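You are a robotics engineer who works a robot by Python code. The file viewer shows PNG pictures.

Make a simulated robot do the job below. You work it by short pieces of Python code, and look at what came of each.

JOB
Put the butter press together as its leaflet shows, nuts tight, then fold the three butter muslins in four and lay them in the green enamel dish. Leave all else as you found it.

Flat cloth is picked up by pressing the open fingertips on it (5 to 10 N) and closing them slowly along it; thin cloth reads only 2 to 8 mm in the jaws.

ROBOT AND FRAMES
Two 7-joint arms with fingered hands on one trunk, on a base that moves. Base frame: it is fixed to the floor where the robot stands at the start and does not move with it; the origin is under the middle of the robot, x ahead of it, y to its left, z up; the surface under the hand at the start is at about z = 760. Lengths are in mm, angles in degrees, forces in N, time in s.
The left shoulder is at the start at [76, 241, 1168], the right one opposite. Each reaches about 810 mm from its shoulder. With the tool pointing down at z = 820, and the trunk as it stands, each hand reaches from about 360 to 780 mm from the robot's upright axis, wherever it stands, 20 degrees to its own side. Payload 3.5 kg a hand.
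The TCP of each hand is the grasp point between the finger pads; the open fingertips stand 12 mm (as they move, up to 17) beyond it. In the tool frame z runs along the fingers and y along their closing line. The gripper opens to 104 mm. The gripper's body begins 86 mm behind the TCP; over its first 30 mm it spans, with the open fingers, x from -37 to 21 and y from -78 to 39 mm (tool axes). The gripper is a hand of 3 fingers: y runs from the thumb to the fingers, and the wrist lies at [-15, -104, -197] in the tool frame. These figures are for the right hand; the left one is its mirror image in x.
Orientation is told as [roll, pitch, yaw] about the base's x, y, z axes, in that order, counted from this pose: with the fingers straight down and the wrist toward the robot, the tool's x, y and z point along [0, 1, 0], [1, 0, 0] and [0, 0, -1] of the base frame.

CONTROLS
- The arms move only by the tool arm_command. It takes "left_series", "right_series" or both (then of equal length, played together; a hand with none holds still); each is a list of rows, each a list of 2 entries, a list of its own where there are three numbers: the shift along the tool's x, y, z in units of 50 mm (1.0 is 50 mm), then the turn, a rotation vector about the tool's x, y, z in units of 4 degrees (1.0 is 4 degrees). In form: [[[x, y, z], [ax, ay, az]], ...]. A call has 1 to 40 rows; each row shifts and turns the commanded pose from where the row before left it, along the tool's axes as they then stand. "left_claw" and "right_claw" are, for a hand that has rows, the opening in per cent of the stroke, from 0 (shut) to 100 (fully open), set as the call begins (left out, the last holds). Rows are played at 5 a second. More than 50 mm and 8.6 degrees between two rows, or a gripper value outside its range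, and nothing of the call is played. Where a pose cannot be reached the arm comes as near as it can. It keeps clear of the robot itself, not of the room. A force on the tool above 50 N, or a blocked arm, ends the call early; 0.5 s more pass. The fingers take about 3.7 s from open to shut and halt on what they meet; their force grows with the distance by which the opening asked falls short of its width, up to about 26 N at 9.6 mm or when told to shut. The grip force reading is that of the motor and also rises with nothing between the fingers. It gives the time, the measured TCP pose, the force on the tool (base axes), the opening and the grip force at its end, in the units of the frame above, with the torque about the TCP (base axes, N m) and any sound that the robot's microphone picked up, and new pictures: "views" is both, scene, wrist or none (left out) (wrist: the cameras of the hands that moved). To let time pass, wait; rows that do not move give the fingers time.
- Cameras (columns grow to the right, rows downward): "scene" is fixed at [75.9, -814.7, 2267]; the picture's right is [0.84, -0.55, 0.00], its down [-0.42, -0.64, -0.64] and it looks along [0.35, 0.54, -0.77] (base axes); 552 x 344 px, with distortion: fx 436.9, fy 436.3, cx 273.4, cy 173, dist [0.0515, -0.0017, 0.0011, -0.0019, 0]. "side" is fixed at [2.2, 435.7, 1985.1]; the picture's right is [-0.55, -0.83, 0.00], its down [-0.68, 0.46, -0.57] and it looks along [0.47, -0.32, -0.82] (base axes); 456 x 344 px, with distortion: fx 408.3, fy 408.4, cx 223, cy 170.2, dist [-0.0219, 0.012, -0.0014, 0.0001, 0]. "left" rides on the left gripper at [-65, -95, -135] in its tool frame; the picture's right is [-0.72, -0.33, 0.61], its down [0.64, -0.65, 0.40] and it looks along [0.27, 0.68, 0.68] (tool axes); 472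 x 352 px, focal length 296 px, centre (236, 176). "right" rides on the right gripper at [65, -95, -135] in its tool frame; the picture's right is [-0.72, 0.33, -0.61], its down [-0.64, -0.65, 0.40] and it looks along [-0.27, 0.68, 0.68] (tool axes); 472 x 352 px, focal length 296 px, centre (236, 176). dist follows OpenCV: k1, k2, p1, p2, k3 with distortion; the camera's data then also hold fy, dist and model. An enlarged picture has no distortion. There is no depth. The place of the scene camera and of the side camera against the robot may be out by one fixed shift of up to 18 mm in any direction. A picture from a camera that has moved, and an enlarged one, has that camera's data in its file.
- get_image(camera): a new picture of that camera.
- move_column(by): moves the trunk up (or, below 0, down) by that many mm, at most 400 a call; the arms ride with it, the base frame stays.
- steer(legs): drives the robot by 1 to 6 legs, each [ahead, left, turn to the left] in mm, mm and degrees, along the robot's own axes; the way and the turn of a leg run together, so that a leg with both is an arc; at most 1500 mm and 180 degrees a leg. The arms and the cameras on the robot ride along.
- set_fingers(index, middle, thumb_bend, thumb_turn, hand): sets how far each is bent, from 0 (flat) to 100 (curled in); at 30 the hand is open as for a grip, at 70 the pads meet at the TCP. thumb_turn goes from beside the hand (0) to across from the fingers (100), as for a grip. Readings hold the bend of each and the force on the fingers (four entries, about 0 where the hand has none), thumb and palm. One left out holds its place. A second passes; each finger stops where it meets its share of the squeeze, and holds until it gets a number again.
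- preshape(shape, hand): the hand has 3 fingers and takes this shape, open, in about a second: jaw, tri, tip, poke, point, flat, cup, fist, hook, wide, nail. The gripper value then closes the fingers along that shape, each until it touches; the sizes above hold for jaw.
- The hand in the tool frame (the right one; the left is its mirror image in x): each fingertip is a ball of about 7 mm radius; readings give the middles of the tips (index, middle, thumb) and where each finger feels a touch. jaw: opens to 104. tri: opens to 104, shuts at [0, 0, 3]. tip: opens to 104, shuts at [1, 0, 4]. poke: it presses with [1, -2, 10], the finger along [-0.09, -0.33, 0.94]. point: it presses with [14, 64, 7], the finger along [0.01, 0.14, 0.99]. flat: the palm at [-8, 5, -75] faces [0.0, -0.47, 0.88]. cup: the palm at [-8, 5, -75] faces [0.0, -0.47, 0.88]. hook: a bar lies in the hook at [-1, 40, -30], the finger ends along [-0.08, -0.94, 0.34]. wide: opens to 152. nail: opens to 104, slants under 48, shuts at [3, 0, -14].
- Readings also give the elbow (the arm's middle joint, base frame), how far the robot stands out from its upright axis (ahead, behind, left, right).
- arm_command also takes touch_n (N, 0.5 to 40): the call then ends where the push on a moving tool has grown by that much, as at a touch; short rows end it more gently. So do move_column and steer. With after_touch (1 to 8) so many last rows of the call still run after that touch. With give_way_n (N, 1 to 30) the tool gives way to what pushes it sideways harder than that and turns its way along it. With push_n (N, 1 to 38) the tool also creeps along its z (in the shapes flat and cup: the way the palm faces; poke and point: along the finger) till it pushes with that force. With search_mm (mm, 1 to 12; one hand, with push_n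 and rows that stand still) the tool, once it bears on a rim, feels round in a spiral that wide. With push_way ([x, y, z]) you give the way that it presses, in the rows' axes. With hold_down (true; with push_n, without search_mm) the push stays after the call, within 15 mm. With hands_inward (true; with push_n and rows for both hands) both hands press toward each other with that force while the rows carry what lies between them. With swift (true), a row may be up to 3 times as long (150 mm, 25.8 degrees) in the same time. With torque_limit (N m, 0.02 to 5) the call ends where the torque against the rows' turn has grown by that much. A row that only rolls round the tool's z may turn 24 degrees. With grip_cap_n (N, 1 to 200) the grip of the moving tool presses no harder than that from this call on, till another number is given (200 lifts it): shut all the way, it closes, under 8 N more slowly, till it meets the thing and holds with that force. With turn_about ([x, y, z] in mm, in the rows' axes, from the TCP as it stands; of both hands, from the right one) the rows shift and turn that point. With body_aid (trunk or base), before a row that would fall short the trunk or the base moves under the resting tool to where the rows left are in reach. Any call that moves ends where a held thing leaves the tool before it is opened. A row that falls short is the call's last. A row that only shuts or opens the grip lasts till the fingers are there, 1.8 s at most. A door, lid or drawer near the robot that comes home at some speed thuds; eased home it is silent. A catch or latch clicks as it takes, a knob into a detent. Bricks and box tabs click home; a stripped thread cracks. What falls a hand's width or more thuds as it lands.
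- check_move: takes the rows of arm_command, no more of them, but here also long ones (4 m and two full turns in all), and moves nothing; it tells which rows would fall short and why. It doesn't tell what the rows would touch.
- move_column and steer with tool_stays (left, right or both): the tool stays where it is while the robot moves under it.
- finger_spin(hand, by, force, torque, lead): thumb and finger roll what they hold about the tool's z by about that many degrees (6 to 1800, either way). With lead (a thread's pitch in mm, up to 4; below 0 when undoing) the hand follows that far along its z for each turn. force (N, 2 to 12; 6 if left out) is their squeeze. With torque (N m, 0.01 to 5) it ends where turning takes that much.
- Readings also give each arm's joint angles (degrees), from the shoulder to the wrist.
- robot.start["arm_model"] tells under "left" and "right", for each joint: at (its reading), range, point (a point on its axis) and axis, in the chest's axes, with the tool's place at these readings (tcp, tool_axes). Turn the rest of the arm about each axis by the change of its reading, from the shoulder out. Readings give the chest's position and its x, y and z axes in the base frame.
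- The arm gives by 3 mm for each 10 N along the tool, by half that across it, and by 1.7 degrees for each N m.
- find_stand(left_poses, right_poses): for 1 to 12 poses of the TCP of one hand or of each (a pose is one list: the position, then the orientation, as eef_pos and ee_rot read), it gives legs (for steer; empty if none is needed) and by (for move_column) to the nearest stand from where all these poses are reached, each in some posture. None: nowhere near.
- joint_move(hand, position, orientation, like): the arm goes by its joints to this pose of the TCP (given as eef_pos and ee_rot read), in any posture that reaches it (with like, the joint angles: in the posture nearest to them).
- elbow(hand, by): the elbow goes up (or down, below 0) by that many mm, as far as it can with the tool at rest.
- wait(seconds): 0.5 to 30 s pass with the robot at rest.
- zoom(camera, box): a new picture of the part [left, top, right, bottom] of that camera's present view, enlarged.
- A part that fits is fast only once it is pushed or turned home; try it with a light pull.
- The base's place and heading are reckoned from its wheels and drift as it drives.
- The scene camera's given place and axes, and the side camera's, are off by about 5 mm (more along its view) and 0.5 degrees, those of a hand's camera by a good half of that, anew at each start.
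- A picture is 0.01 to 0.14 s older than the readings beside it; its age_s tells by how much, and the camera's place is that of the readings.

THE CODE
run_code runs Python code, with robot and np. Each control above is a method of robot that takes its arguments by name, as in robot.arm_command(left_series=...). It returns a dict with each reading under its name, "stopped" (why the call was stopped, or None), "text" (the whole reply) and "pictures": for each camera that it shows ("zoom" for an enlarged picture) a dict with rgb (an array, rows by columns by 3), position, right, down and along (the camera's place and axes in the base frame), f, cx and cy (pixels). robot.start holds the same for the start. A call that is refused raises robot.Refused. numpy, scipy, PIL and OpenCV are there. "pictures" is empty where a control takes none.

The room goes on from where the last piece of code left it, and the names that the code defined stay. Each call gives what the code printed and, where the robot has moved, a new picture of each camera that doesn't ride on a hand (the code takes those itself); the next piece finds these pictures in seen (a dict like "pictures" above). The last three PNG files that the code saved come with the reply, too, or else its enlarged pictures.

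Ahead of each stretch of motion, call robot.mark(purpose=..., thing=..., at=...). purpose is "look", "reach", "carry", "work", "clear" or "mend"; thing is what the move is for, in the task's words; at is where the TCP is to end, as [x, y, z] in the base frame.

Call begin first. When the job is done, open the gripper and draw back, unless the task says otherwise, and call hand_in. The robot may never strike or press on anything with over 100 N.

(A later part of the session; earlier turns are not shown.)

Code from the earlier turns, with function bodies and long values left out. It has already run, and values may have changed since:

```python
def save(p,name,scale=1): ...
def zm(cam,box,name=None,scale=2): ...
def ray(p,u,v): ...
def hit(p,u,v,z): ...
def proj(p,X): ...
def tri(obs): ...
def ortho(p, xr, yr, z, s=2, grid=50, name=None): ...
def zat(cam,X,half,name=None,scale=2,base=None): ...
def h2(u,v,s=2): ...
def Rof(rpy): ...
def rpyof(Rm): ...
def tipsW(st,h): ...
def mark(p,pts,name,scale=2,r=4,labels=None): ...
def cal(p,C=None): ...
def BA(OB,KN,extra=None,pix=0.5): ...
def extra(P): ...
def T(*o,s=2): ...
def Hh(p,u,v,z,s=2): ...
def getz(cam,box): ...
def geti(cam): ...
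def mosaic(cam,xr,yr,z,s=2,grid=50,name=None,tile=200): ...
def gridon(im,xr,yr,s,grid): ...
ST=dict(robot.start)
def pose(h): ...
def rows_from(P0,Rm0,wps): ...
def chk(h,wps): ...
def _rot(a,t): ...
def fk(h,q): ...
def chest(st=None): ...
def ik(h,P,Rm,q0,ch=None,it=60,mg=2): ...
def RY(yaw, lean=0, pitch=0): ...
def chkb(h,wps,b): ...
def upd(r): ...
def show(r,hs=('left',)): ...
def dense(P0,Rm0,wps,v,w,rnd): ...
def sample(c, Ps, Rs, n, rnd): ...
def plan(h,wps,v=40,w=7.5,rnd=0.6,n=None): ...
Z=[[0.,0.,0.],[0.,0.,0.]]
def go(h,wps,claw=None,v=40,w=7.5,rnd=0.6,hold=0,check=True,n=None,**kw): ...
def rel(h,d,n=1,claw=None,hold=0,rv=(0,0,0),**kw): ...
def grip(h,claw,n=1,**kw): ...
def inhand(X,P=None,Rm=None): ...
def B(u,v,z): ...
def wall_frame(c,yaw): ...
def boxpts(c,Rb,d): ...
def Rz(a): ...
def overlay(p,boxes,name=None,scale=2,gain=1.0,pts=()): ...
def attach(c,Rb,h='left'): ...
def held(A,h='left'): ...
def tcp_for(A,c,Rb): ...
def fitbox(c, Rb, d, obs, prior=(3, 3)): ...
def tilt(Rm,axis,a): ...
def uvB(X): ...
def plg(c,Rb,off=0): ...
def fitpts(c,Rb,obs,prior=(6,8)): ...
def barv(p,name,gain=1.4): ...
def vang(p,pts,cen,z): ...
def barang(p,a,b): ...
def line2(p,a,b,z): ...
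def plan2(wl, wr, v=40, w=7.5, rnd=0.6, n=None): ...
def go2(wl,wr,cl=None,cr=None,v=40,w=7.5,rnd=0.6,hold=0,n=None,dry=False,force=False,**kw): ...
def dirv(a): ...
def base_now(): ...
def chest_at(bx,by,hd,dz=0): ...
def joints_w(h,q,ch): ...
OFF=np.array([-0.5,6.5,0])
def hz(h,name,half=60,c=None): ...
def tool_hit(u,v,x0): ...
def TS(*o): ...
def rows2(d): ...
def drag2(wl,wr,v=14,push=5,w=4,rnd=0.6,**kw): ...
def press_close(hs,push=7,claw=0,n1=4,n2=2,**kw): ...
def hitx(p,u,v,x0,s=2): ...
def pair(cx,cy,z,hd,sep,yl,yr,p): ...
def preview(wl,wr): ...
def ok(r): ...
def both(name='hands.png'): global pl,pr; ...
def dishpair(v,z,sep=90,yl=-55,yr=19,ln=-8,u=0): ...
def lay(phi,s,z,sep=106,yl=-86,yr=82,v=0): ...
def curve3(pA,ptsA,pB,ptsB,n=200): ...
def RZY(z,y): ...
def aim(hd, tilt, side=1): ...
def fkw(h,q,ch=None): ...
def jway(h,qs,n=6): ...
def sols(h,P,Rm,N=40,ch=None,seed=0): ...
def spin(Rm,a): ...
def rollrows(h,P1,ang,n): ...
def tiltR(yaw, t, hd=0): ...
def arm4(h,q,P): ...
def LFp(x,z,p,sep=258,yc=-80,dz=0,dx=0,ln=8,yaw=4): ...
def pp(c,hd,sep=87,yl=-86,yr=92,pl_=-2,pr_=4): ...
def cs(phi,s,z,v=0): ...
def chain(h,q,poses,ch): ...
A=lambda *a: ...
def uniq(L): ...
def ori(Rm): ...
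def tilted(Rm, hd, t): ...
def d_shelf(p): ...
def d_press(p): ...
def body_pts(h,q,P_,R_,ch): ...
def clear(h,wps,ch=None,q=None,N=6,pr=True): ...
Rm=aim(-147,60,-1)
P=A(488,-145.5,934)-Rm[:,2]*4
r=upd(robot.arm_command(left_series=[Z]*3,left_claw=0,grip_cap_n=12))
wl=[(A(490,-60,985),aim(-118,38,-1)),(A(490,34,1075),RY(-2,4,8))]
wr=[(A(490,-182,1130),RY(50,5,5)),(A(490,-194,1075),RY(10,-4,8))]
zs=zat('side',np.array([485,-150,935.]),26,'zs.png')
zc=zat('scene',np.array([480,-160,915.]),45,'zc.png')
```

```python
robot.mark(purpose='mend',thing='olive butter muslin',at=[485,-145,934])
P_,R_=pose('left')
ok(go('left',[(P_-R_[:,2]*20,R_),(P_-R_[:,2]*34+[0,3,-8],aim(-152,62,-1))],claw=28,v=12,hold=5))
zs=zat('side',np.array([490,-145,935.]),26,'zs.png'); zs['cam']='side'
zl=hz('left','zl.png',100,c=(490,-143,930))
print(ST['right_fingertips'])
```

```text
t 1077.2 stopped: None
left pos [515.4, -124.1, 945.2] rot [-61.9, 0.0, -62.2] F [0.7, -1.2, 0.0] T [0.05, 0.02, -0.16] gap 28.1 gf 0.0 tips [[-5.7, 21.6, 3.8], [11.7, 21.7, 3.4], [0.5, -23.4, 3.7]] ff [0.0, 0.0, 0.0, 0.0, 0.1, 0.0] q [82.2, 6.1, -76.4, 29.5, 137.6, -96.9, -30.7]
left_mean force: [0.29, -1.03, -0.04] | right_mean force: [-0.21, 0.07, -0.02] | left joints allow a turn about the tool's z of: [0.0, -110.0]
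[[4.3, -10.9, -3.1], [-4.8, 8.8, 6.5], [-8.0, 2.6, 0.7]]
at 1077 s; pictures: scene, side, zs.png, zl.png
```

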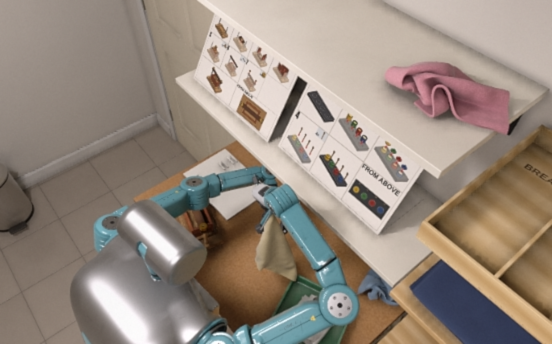

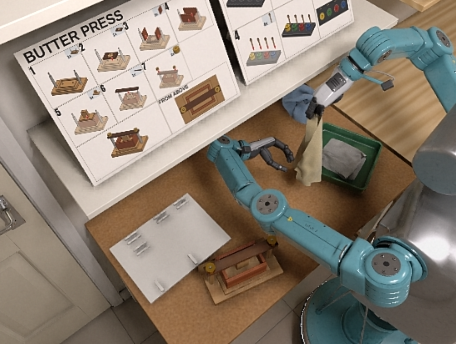

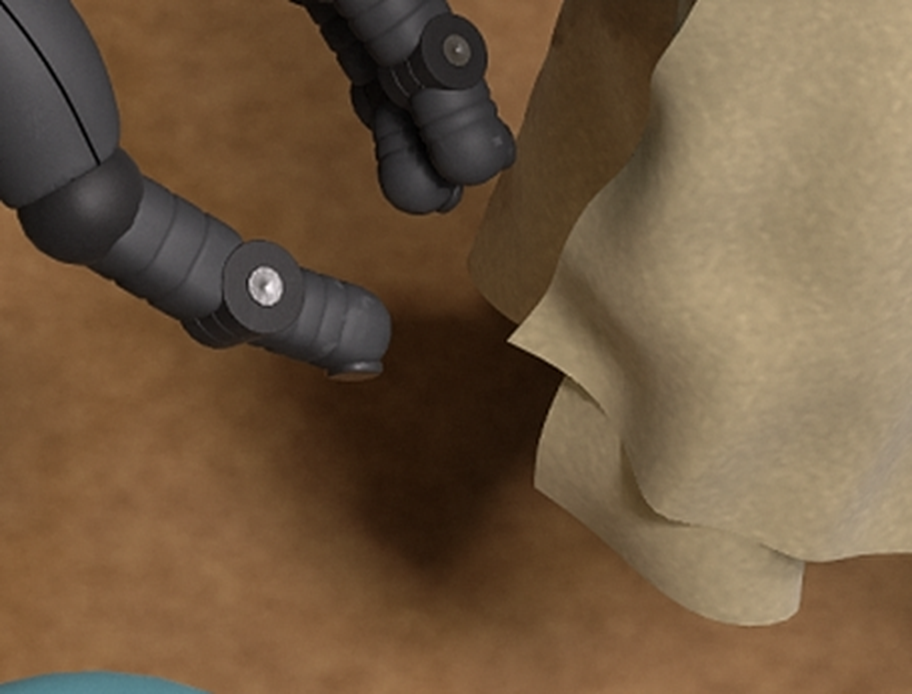

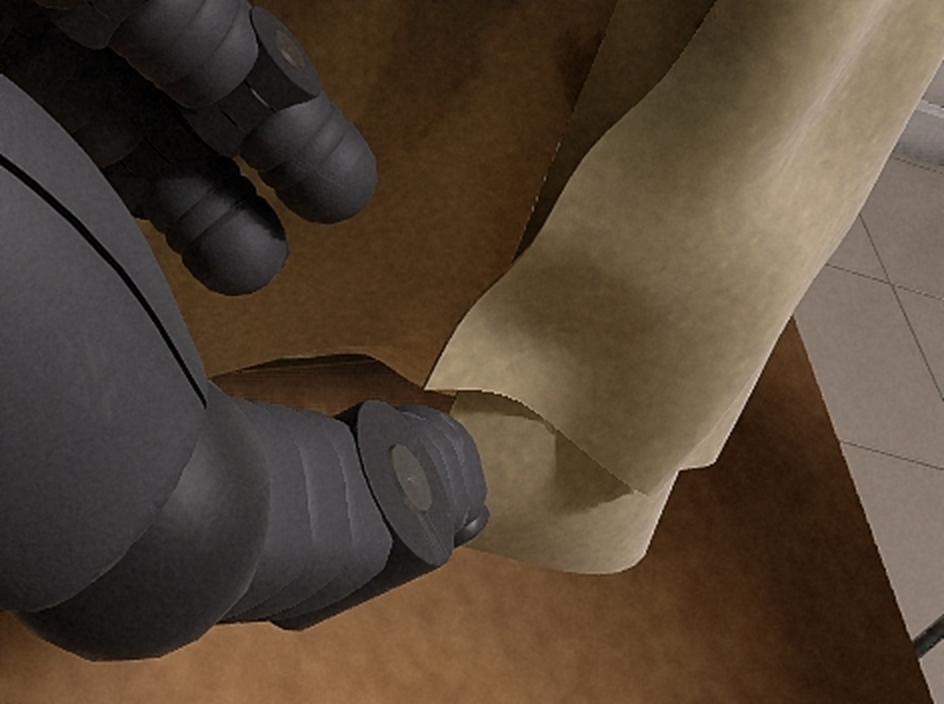

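```python
print('C1',TS((zl,424,390),(zs,508,340)))
print('lower'); curve3(zl,[(470,391),(510,399),(550,425),(600,462),(645,494)],zs,[(508,340),(545,362),(580,385),(608,418),(622,455),(640,497),(665,517),(720,528)])
print('upper'); curve3(zl,[(445,345),(475,303),(515,262),(545,218),(590,152),(660,80)],zs,[(508,340),(530,313),(552,280),(568,238),(595,197),(630,163),(652,120),(653,75),(690,10)])
zl0=zl
```

```text
C1 (array([ 494.9, -140.3,  924.2]), array([1.3, 1.3]))
lower
(470, 391) -> [588. 394.] [ 483.2 -151.8  914. ] 0.0
(510, 399) -> [600. 408.] [ 478.1 -149.6  917.5] 0.0
(550, 425) -> [617. 441.] [ 471.2 -148.   916.8] 0.0
(600, 462) -> [719. 528.] [ 453.5 -160.3  900.5] 0.0
(645, 494) -> [665. 517.] [ 454.4 -144.9  914.4] 1.0
upper
(445, 345) -> [520. 325.] [ 494.3 -142.3  930.2] 0.0
(475, 303) -> [539. 300.] [ 493.2 -144.2  937.8] 0.0
(515, 262) -> [554. 275.] [ 491.5 -144.5  946.9] 0.1
(545, 218) -> [564. 248.] [ 491.2 -145.   955.3] 0.0
(590, 152) -> [586. 210.] [ 490.2 -147.2  966.3] 0.1
(660, 80) -> [617. 175.] [ 487.  -148.9  979. ] 0.0
at 1077 s; pictures: none, as the robot has not moved
```

```python
Rm=aim(-160,58,-1); P=A(475,-147,936)-Rm[:,2]*4+Rm[:,1]*1
wl=[(P-Rm[:,2]*16+[0,0,-3],Rm),(P,Rm)]
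clear('left',wl)
ok(go('left',wl,claw=23,v=12,hold=2))
zs=zat('side',np.array([480,-148,935.]),22,'zs.png'); zs['cam']='side'
zl=hz('left','zl.png',80)
```

```text
left {'err': (0.1, [511.0, -127.0, 945.0]), 'shelf': (111, 'wrist', [491.0, -142.0, 944.0]), 'press': (96, 'elbow', [479.0, -147.0, 938.0]), 'low': (187, 'knuckle', [479.0, -147.0, 938.0])} [ 81.  11. -78.  48. 135. -92. -28.]
t 1079.2 stopped: None
left pos [478.6, -147.1, 937.9] rot [-58.3, 0.0, -69.9] F [1.3, -0.4, 0.3] T [0.05, 0.06, -0.14] gap 23.8 gf 0.1 tips [[-5.9, 19.4, 4.3], [11.2, 19.1, 3.3], [0.2, -20.5, 2.2]] ff [0.0, 0.1, 0.0, 0.0, 0.1, 0.1] q [81.2, 10.7, -79.7, 47.5, 137.1, -91.1, -28.8]
left_mean force: [1.17, -0.67, 0.23] | right_mean force: [-0.24, 0.09, -0.44] | left joints allow a turn about the tool's z of: [20.0, -130.0]
at 1080 s; pictures: scene, side, zs.png, zl.png
```

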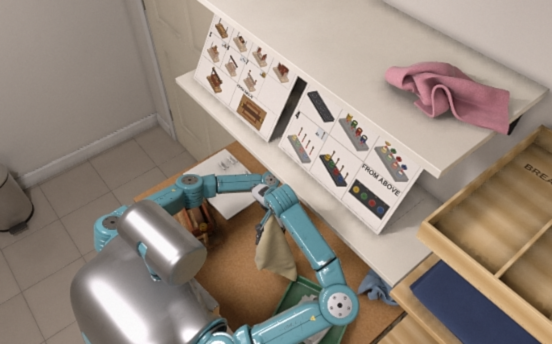

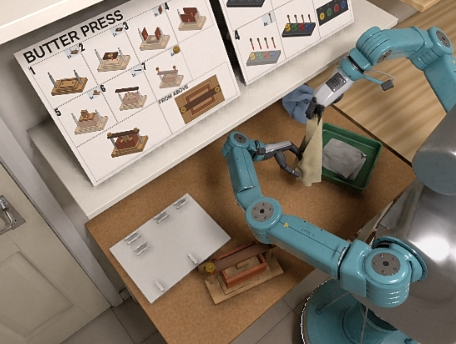

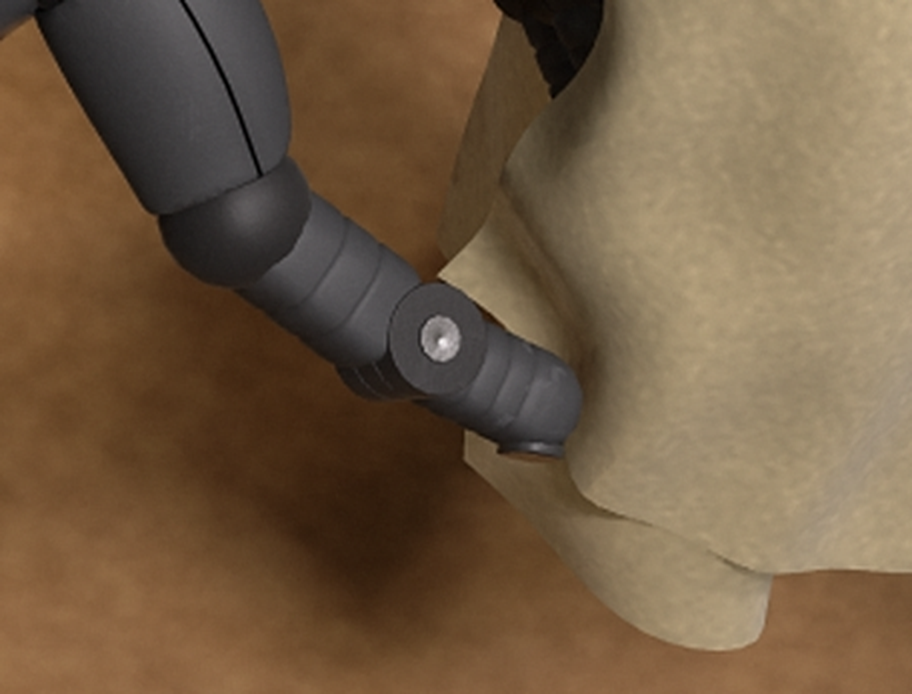

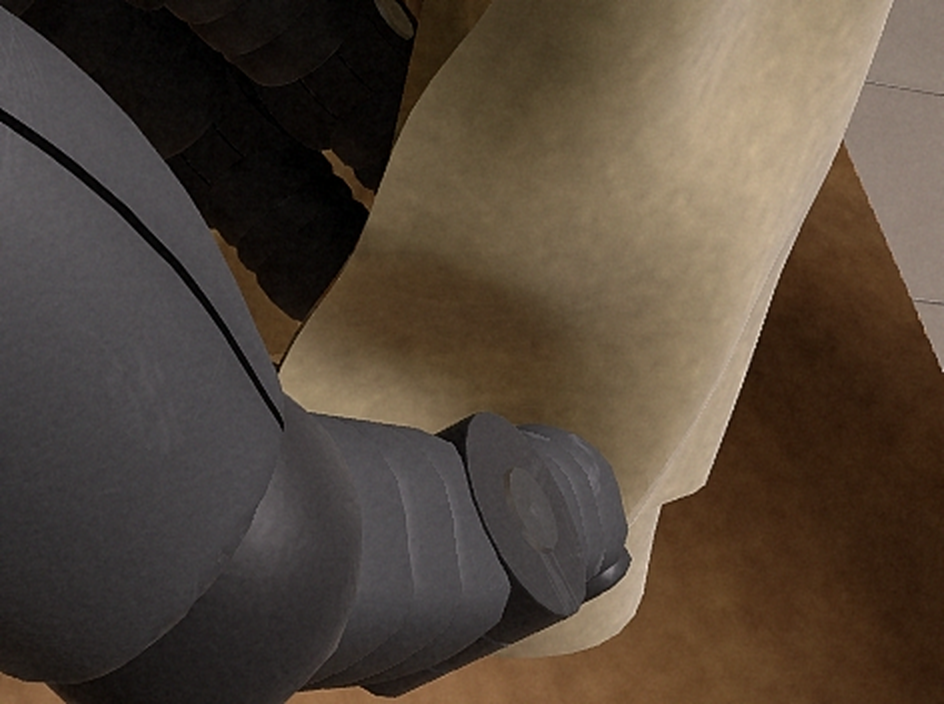

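```python
r=upd(robot.arm_command(left_series=[[[0,0,0.02],[0,0,0]]]*2+[Z]*2,left_claw=0,grip_cap_n=12)); show(r,('left',))
zl=hz('left','zl.png',80)
zs=zat('side',np.array([480,-148,935.]),22,'zs.png'); zs['cam']='side'
```

```text
t 1081.5 stopped: None
left pos [477.2, -147.4, 936.9] rot [-58.4, 0.0, -69.9] F [0.2, -0.6, 0.2] T [0.07, 0.0, -0.04] gap 0.0 gf 0.1 tips [[-6.2, 6.8, 4.7], [11.3, 5.2, 4.1], [-0.3, -7.3, 3.6]] ff [0.1, 0.1, 0.0, 0.1, 0.0, 0.0] q [81.0, 11.0, -79.7, 48.2, 137.0, -90.8, -28.6]
left_mean force: [0.21, -0.5, 0.18] | right_mean force: [-0.3, 0.07, -0.42] | left joints allow a turn about the tool's z of: [20.0, -130.0]
at 1083 s; pictures: scene, side, zl.png, zs.png
```

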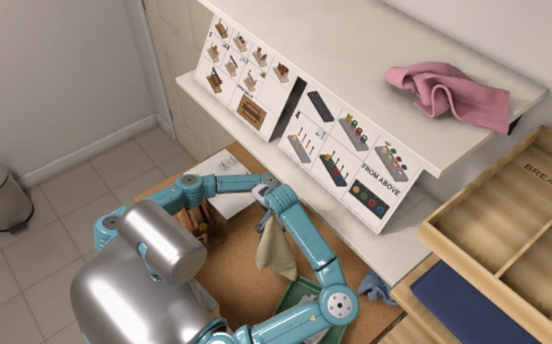

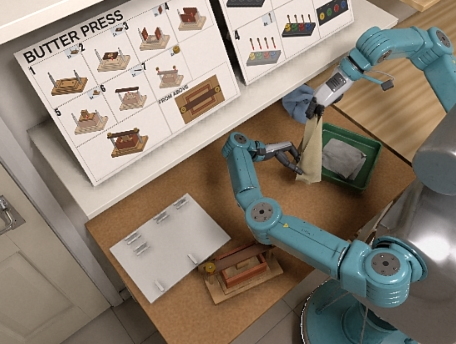

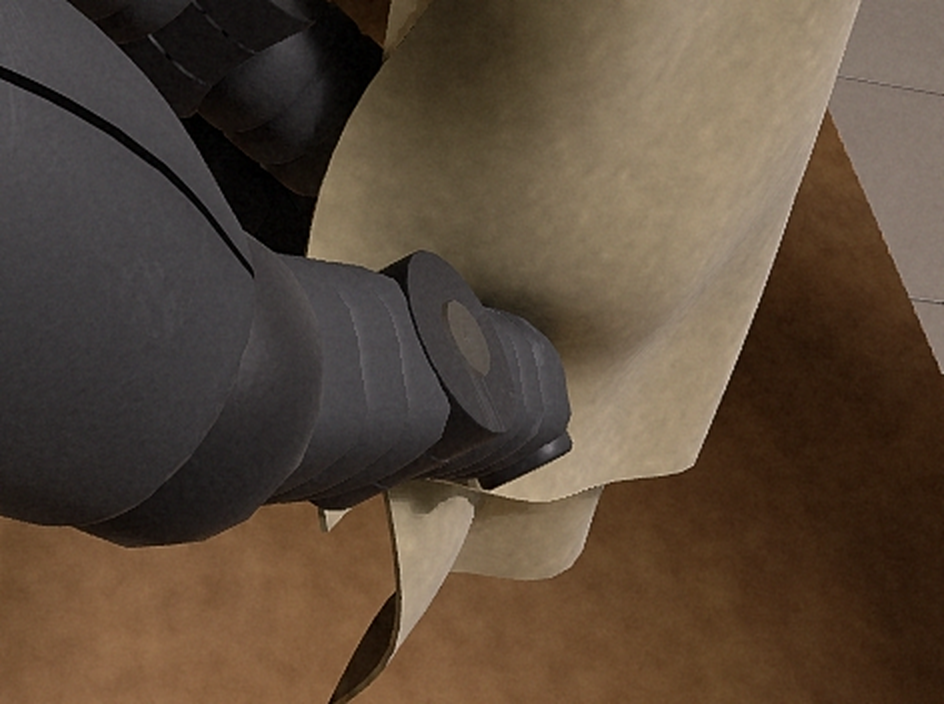

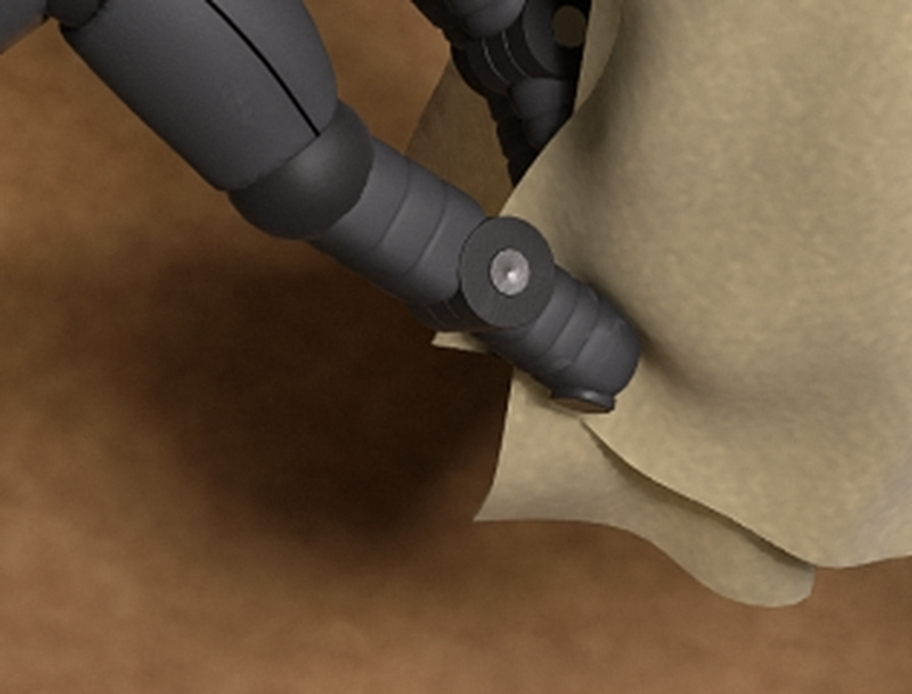

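```python
both()
zl=hz('left','zl.png',120,c=(485,-150,945))
zs=zat('side',np.array([485,-155,940.]),36,'zs.png'); zs['cam']='side'
r=robot.get_image(camera='left'); print({k:r[k] for k in r if 'left_f' in k})
```

```text
{}
at 1083 s; pictures: hands.png, zl.png, zs.png
```

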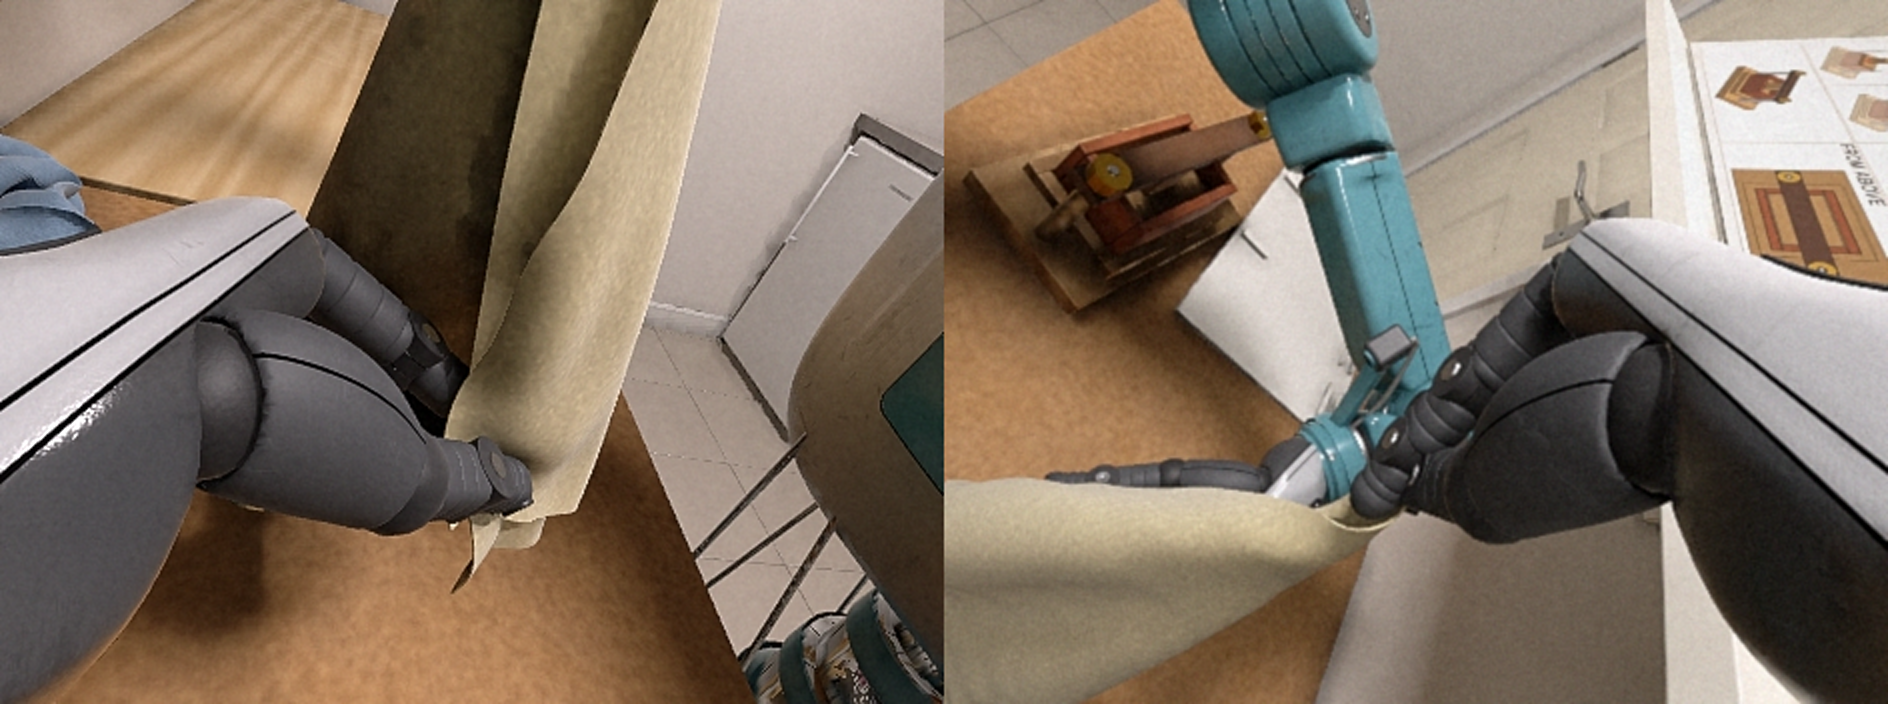

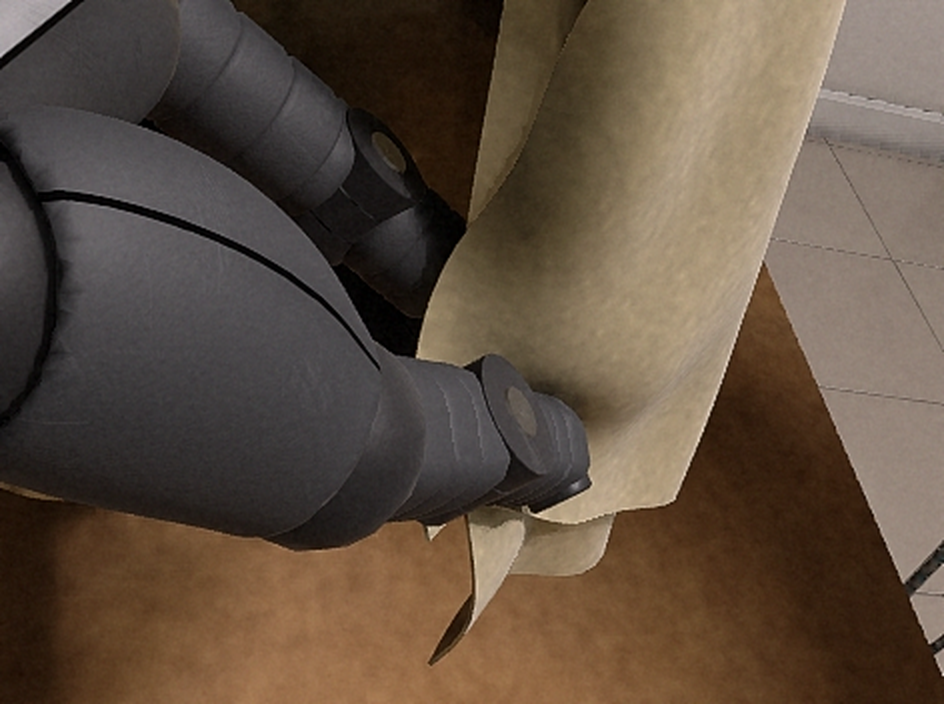

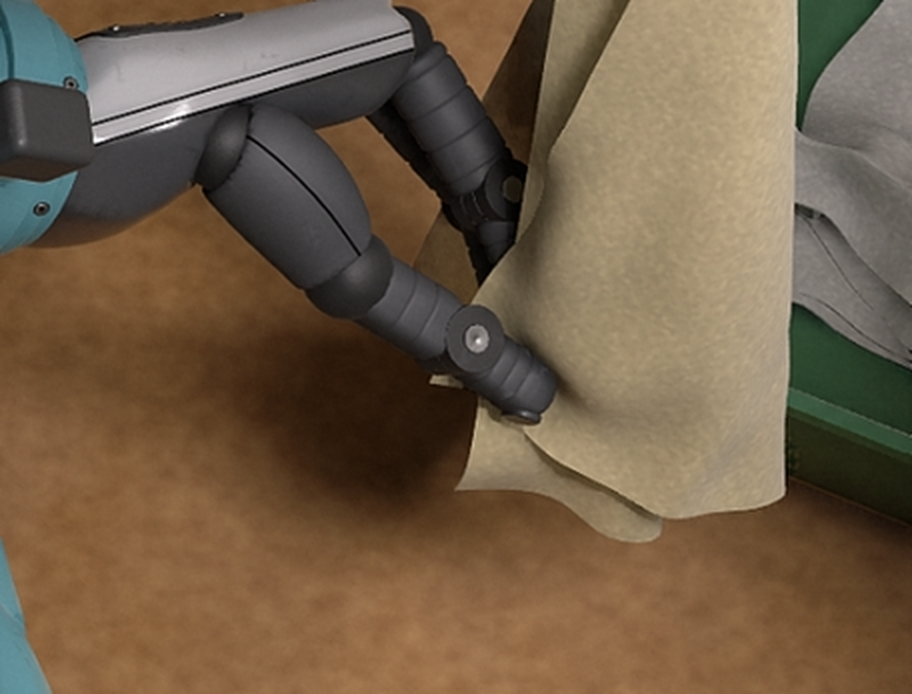

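```python
P_,R_=pose('left')
r=upd(robot.arm_command(left_series=[Z],left_claw=21))
ok(go('left',[(P_-R_[:,2]*16-R_[:,1]*2+[-2,0,-5],R_),(P_-R_[:,2]*30-R_[:,1]*4+[0,0,-8],R_)],v=12,hold=6))
zl=hz('left','zl.png',110,c=(485,-152,935))
zs=zat('side',np.array([487,-158,935.]),28,'zs.png'); zs['cam']='side'
print(ST['right_fingertips'])
```

```text
t 1086.1 stopped: None
left pos [499.3, -135.1, 944.8] rot [-58.3, 0.0, -69.9] F [-0.4, -0.6, 0.0] T [0.03, -0.03, 0.0] gap 22.9 gf 0.1 tips [[-5.5, 17.8, 4.6], [10.8, 17.5, 4.0], [0.6, -18.6, 3.0]] ff [0.1, 0.1, 0.1, 0.0, 0.0, 0.1] q [83.5, 4.7, -78.9, 32.6, 136.6, -98.5, -33.6]
left_mean force: [-0.31, -0.66, -0.09] | right_mean force: [-0.26, 0.04, -0.4] | left joints allow a turn about the tool's z of: [0.0, -120.0]
[[4.3, -10.9, -3.1], [-4.8, 8.8, 6.5], [-8.0, 2.6, 0.7]]
at 1086 s; pictures: scene, side, zl.png, zs.png
```

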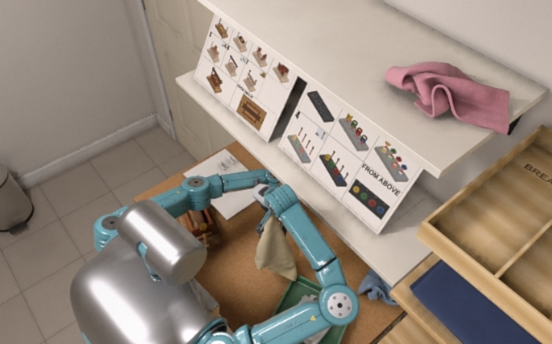

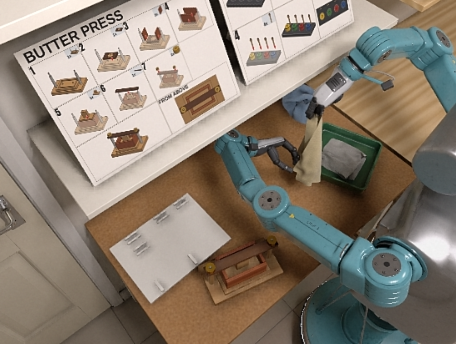

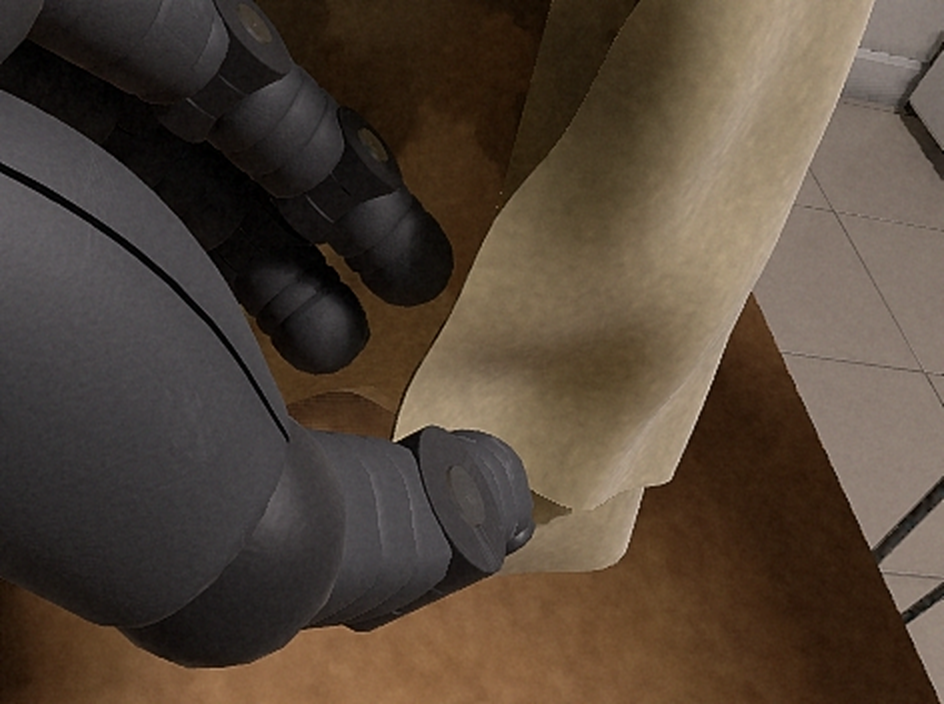

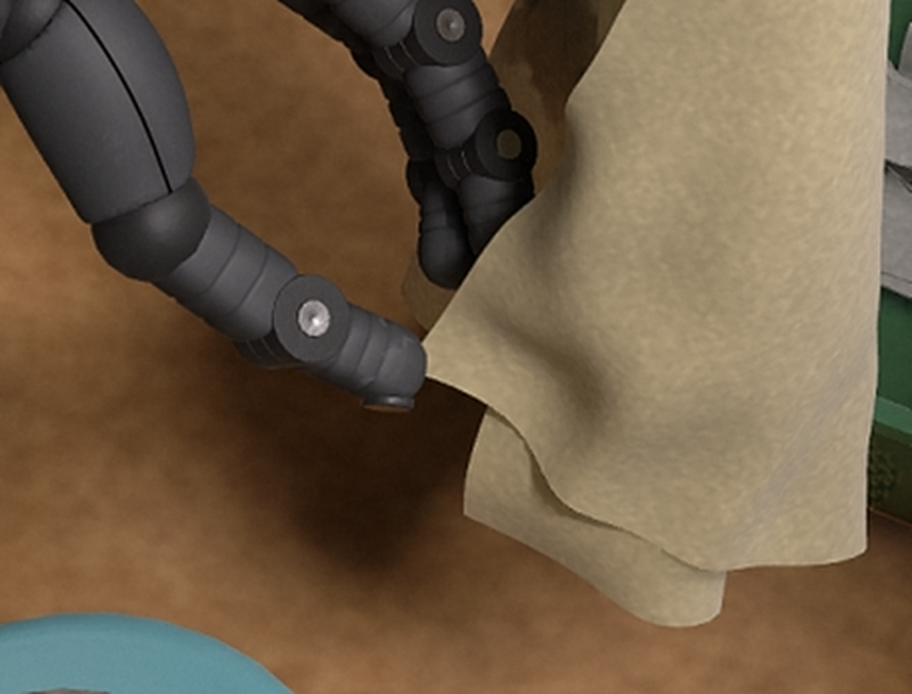

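```python
print('outer'); curve3(zl,[(398,430),(415,375),(450,315),(485,240),(530,172),(570,125)],zs,[(420,373),(430,335),(460,285),(490,238),(530,200),(560,178),(566,105),(600,55),(628,0)])
print('lower'); curve3(zs,[(460,390),(500,415),(528,447),(555,495)],zl0,[(424,390),(470,391),(510,399),(550,425),(600,462),(645,494)])
print('inner'); curve3(zl,[(550,0),(527,100),(505,195)],zl0,[(640,-50),(620,0),(585,95),(550,170),(520,255),(490,320)])
curve3(zl0,[(457,392),(450,410)],zs,[(500,370),(488,410),(472,450),(465,490),(465,515)])
P_,R_=pose('left'); print('tips',(P_+np.array(ST['left_fingertips'])@R_.T).round(1))
```

```text
outer
(398, 430) -> [427. 347.] [ 496.1 -136.9  932. ] 0.0
(415, 375) -> [443. 314.] [ 496.4 -139.6  940.8] 0.0
(450, 315) -> [462. 281.] [ 495.  -141.2  951.9] 0.1
(485, 240) -> [489. 240.] [ 494.1 -144.6  963.6] 0.1
(530, 172) -> [519. 211.] [ 491.4 -147.7  973.8] 0.0
(570, 125) -> [541. 192.] [ 488.8 -149.3  981.4] 0.0
lower
(460, 390) -> [491. 395.] [ 486.4 -137.8  928.5] 0.0
(500, 415) -> [516. 403.] [ 480.  -143.4  923.2] 0.0
(528, 447) -> [550. 425.] [ 472.8 -145.1  919.7] 0.0
(555, 495) -> [605. 465.] [ 462.5 -143.8  917. ] 0.0
inner
(550, 0) -> [640. -50.] [ 481.4 -198.4  971.4] 0.3
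(527, 100) -> [603.  46.] [ 483.4 -183.   961.5] 0.0
(505, 195) -> [548. 175.] [ 443.3 -277.6  868.5] 0.0
(457, 392) -> [491. 400.] [ 486.5 -147.8  916.9] 0.0
(450, 410) -> [487. 413.] [ 486.1 -147.1  913.5] 0.0
tips [[ 499.  -154.2  947.1]
 [ 507.4 -150.8  933.5]
 [ 490.8 -118.4  942.7]]
at 1086 s; pictures: none, as the robot has not moved
```

```python
for z in (870,885,900,915): print(z,(Hh(zs,465,515,z)+OFF).round(0),(Hh(zs,488,410,z+20)+OFF).round(0))
for uv in [(550,0),(527,100),(505,195)]: print(uv,[Hh(zl,*uv,z).round(0).tolist() for z in (950,965,980,995)])
for uv in [(620,0),(585,95),(550,170),(520,255)]: print('0',uv,[Hh(zl0,*uv,z).round(0).tolist() for z in (935,950,965,980)])
both()
z1=zat('side',np.array([490,-170,1020.]),28,'z1.png'); z1['cam']='side'
```

```text
870 [ 489. -152.  870.] [ 497. -161.  890.]
885 [ 482. -144.  885.] [ 490. -152.  905.]
900 [ 476. -136.  900.] [ 484. -144.  920.]
915 [ 469. -128.  915.] [ 477. -136.  935.]
(550, 0) [[468.0, -238.0, 950.0], [478.0, -210.0, 965.0], [487.0, -183.0, 980.0], [496.0, -155.0, 995.0]]
(527, 100) [[477.0, -200.0, 950.0], [485.0, -178.0, 965.0], [494.0, -155.0, 980.0], [502.0, -132.0, 995.0]]
(505, 195) [[484.0, -172.0, 950.0], [491.0, -153.0, 965.0], [498.0, -134.0, 980.0], [506.0, -114.0, 995.0]]
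0 (620, 0) [[461.0, -250.0, 935.0], [471.0, -221.0, 950.0], [482.0, -192.0, 965.0], [492.0, -163.0, 980.0]]
0 (585, 95) [[471.0, -211.0, 935.0], [480.0, -186.0, 950.0], [489.0, -162.0, 965.0], [499.0, -137.0, 980.0]]
0 (550, 170) [[479.0, -185.0, 935.0], [487.0, -163.0, 950.0], [495.0, -142.0, 965.0], [504.0, -120.0, 980.0]]
0 (520, 255) [[485.0, -161.0, 935.0], [492.0, -142.0, 950.0], [500.0, -124.0, 965.0], [507.0, -105.0, 980.0]]
at 1086 s; pictures: hands.png, z1.png
```

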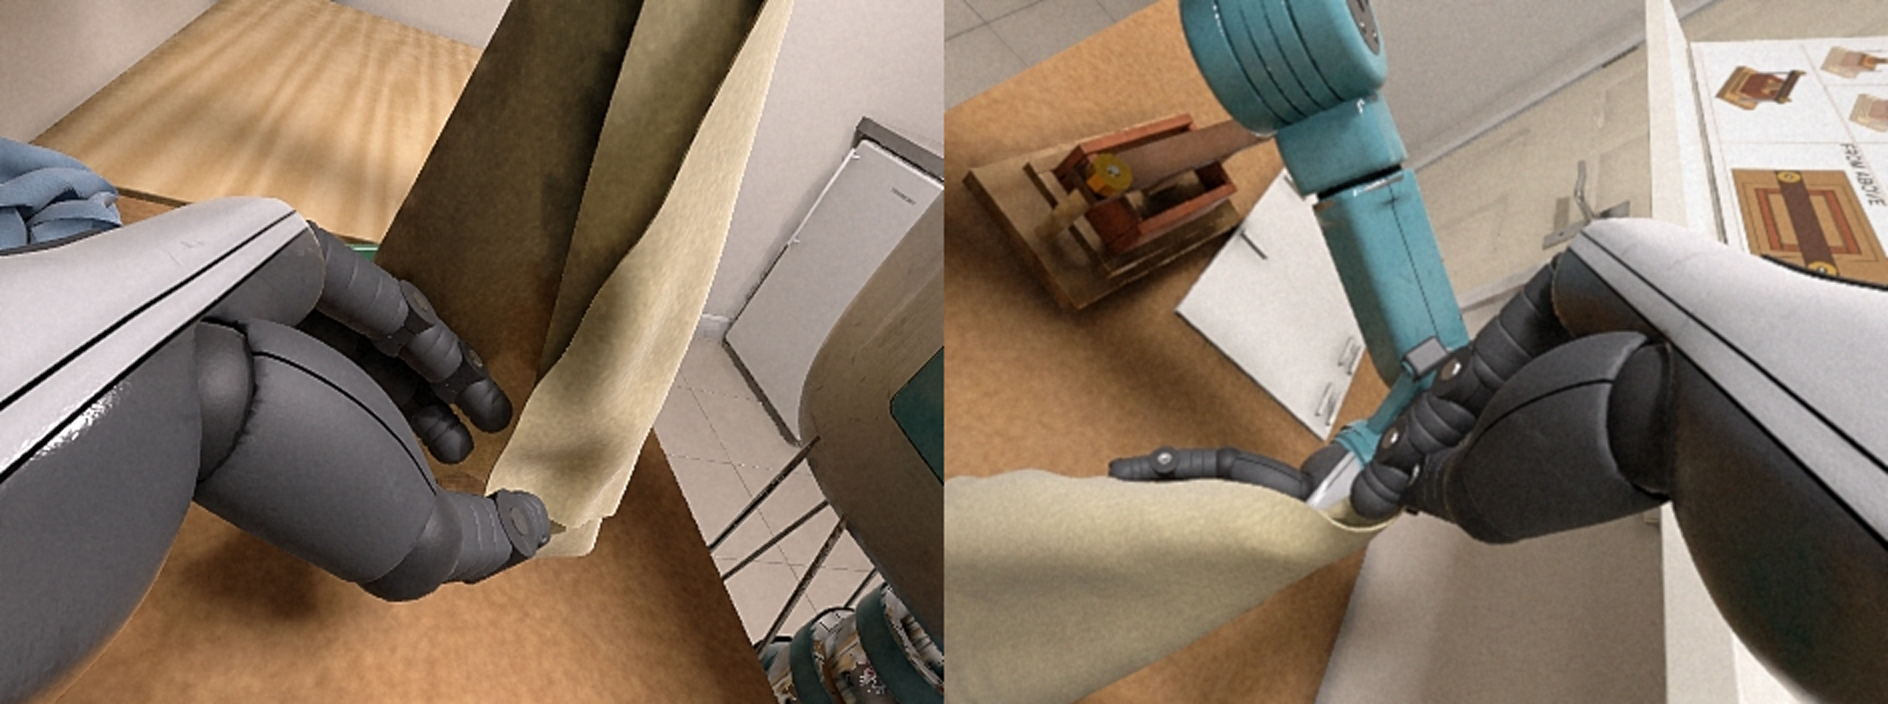

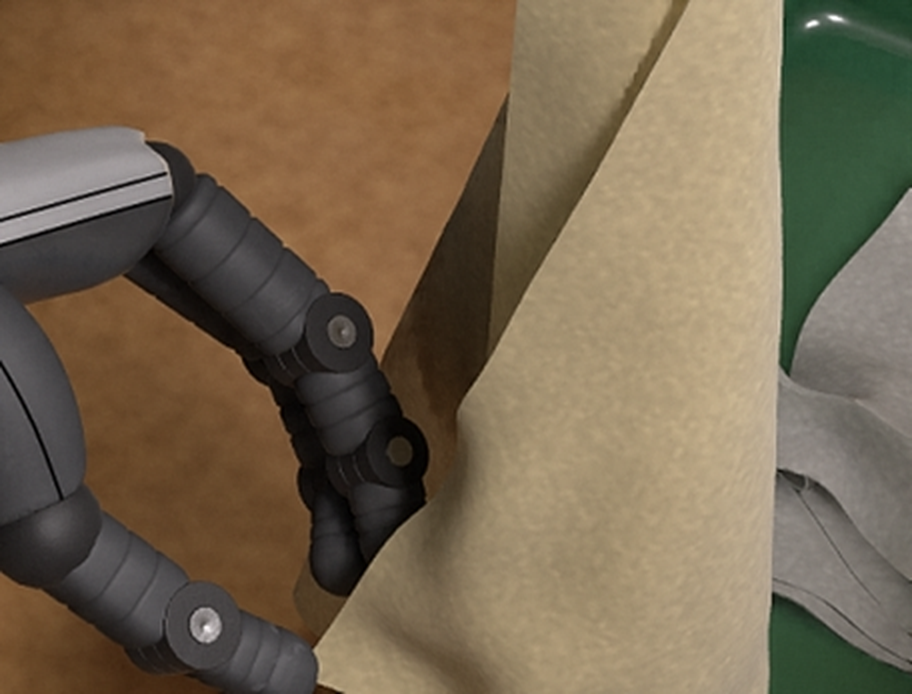

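```python
P_,R_=pose('left'); I=A(485,-149.5,939); P1=I-R_@A(-5.5,17.8,4.6); print(P_,P1,R_.T@(P1-P_))
ok(go('left',[(P_+R_@A(0,-8,3),R_),(P1,R_)],v=7,rnd=0.4,hold=3))
zl=hz('left','zl.png',110,c=(485,-152,940))
zs=zat('side',np.array([487,-158,945.]),28,'zs.png'); zs['cam']='side'
```

```text
[ 499.3 -135.1  944.8] [ 485.3 -130.4  936.7] [ 0.8 -9.2 14.1]
t 1087.8 stopped: None
left pos [485.3, -131.0, 936.5] rot [-58.3, -0.1, -69.9] F [0.4, -0.1, 0.2] T [0.06, 0.01, -0.04] gap 22.9 gf 0.0 tips [[-5.5, 17.8, 4.6], [10.8, 17.5, 4.0], [0.6, -18.6, 3.0]] ff [0.0, 0.0, 0.1, 0.0, 0.1, 0.1] q [81.3, 9.9, -78.5, 42.6, 136.1, -94.8, -31.0]
left_mean force: [0.5, -0.39, 0.43] | right_mean force: [-0.25, 0.07, -0.42] | left joints allow a turn about the tool's z of: [10.0, -130.0]
at 1088 s; pictures: scene, side, zl.png, zs.png
```

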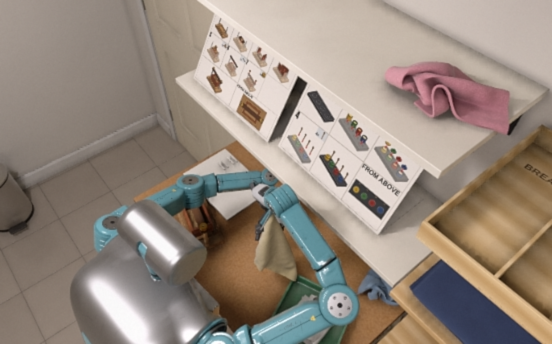

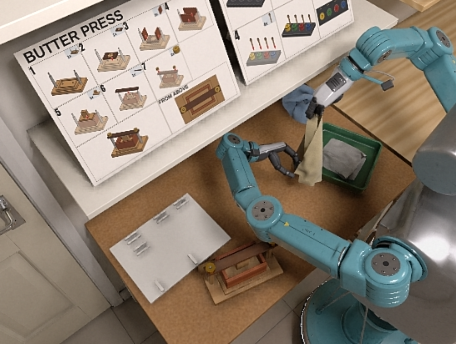

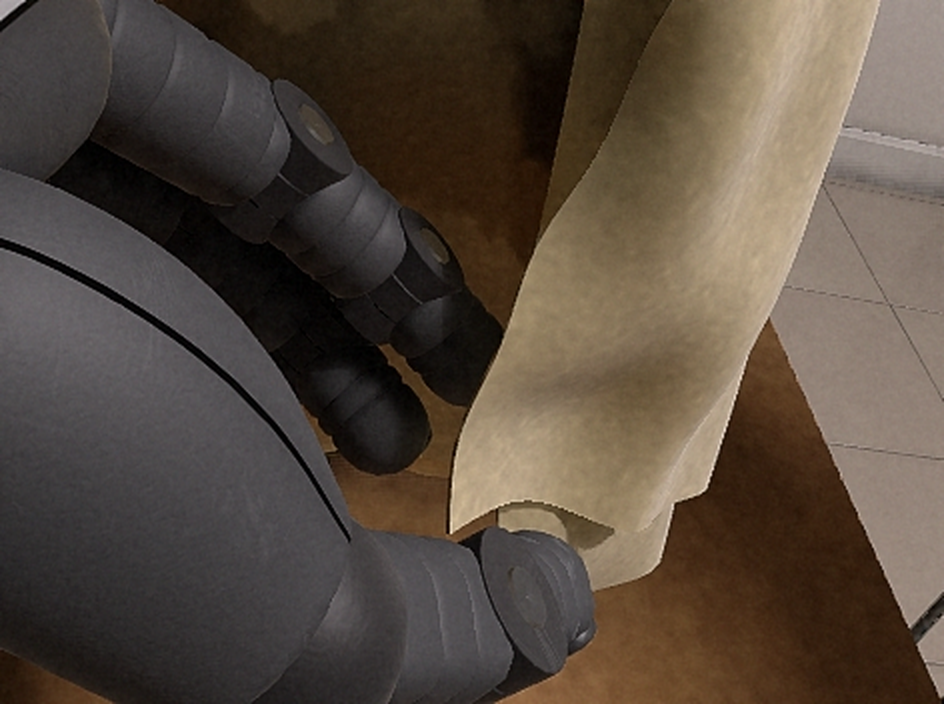

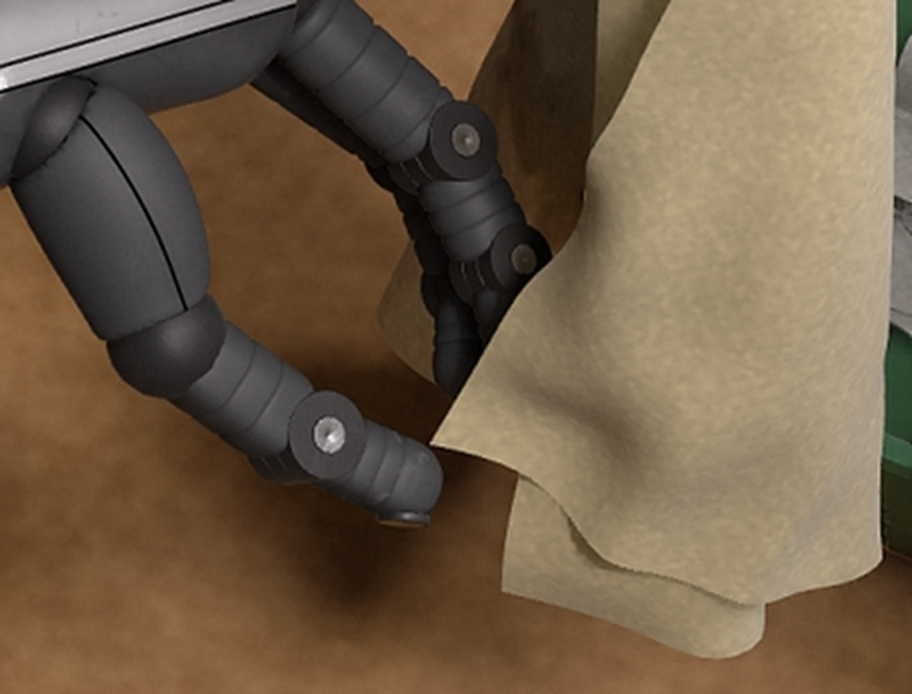

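```python
R_=aim(-158,58,-1); tipI=A(-5.7,19.5,4.3)
W=[(I-R_@tipI,R_) for I in (A(503,-150,955),A(502,-155,976),A(476,-161,972))]
clear('left',W)
ok(go('left',W,claw=24,v=12,rnd=0.4,hold=4))
zl=hz('left','zl.png',120,c=(483,-155,955))
zs=zat('side',np.array([487,-158,960.]),28,'zs.png'); zs['cam']='side'
```

```text
left {'err': (0.1, [492.0, -136.0, 972.0]), 'shelf': (81, 'wrist', [501.0, -134.0, 973.0]), 'press': (100, 'elbow', [488.0, -131.0, 939.0]), 'low': (187, 'knuckle', [488.0, -131.0, 939.0])} [ 83.  16. -77.  57. 137. -89. -22.]
t 1090.3 stopped: None
left pos [474.6, -140.2, 969.4] rot [-58.0, 0.3, -68.0] F [1.0, -0.4, 0.1] T [0.02, 0.06, -0.1] gap 25.4 gf 0.1 tips [[-6.0, 19.5, 4.2], [10.7, 19.0, 3.8], [0.7, -20.6, 2.9]] ff [0.1, 0.1, 0.0, 0.0, 0.0, 0.0] q [83.0, 15.8, -78.0, 56.5, 137.7, -88.5, -22.6]
left_mean force: [0.9, -0.55, -0.11] | right_mean force: [-0.03, 0.08, -0.31] | left joints allow a turn about the tool's z of: [30.0, -130.0]
at 1091 s; pictures: scene, side, zl.png, zs.png
```

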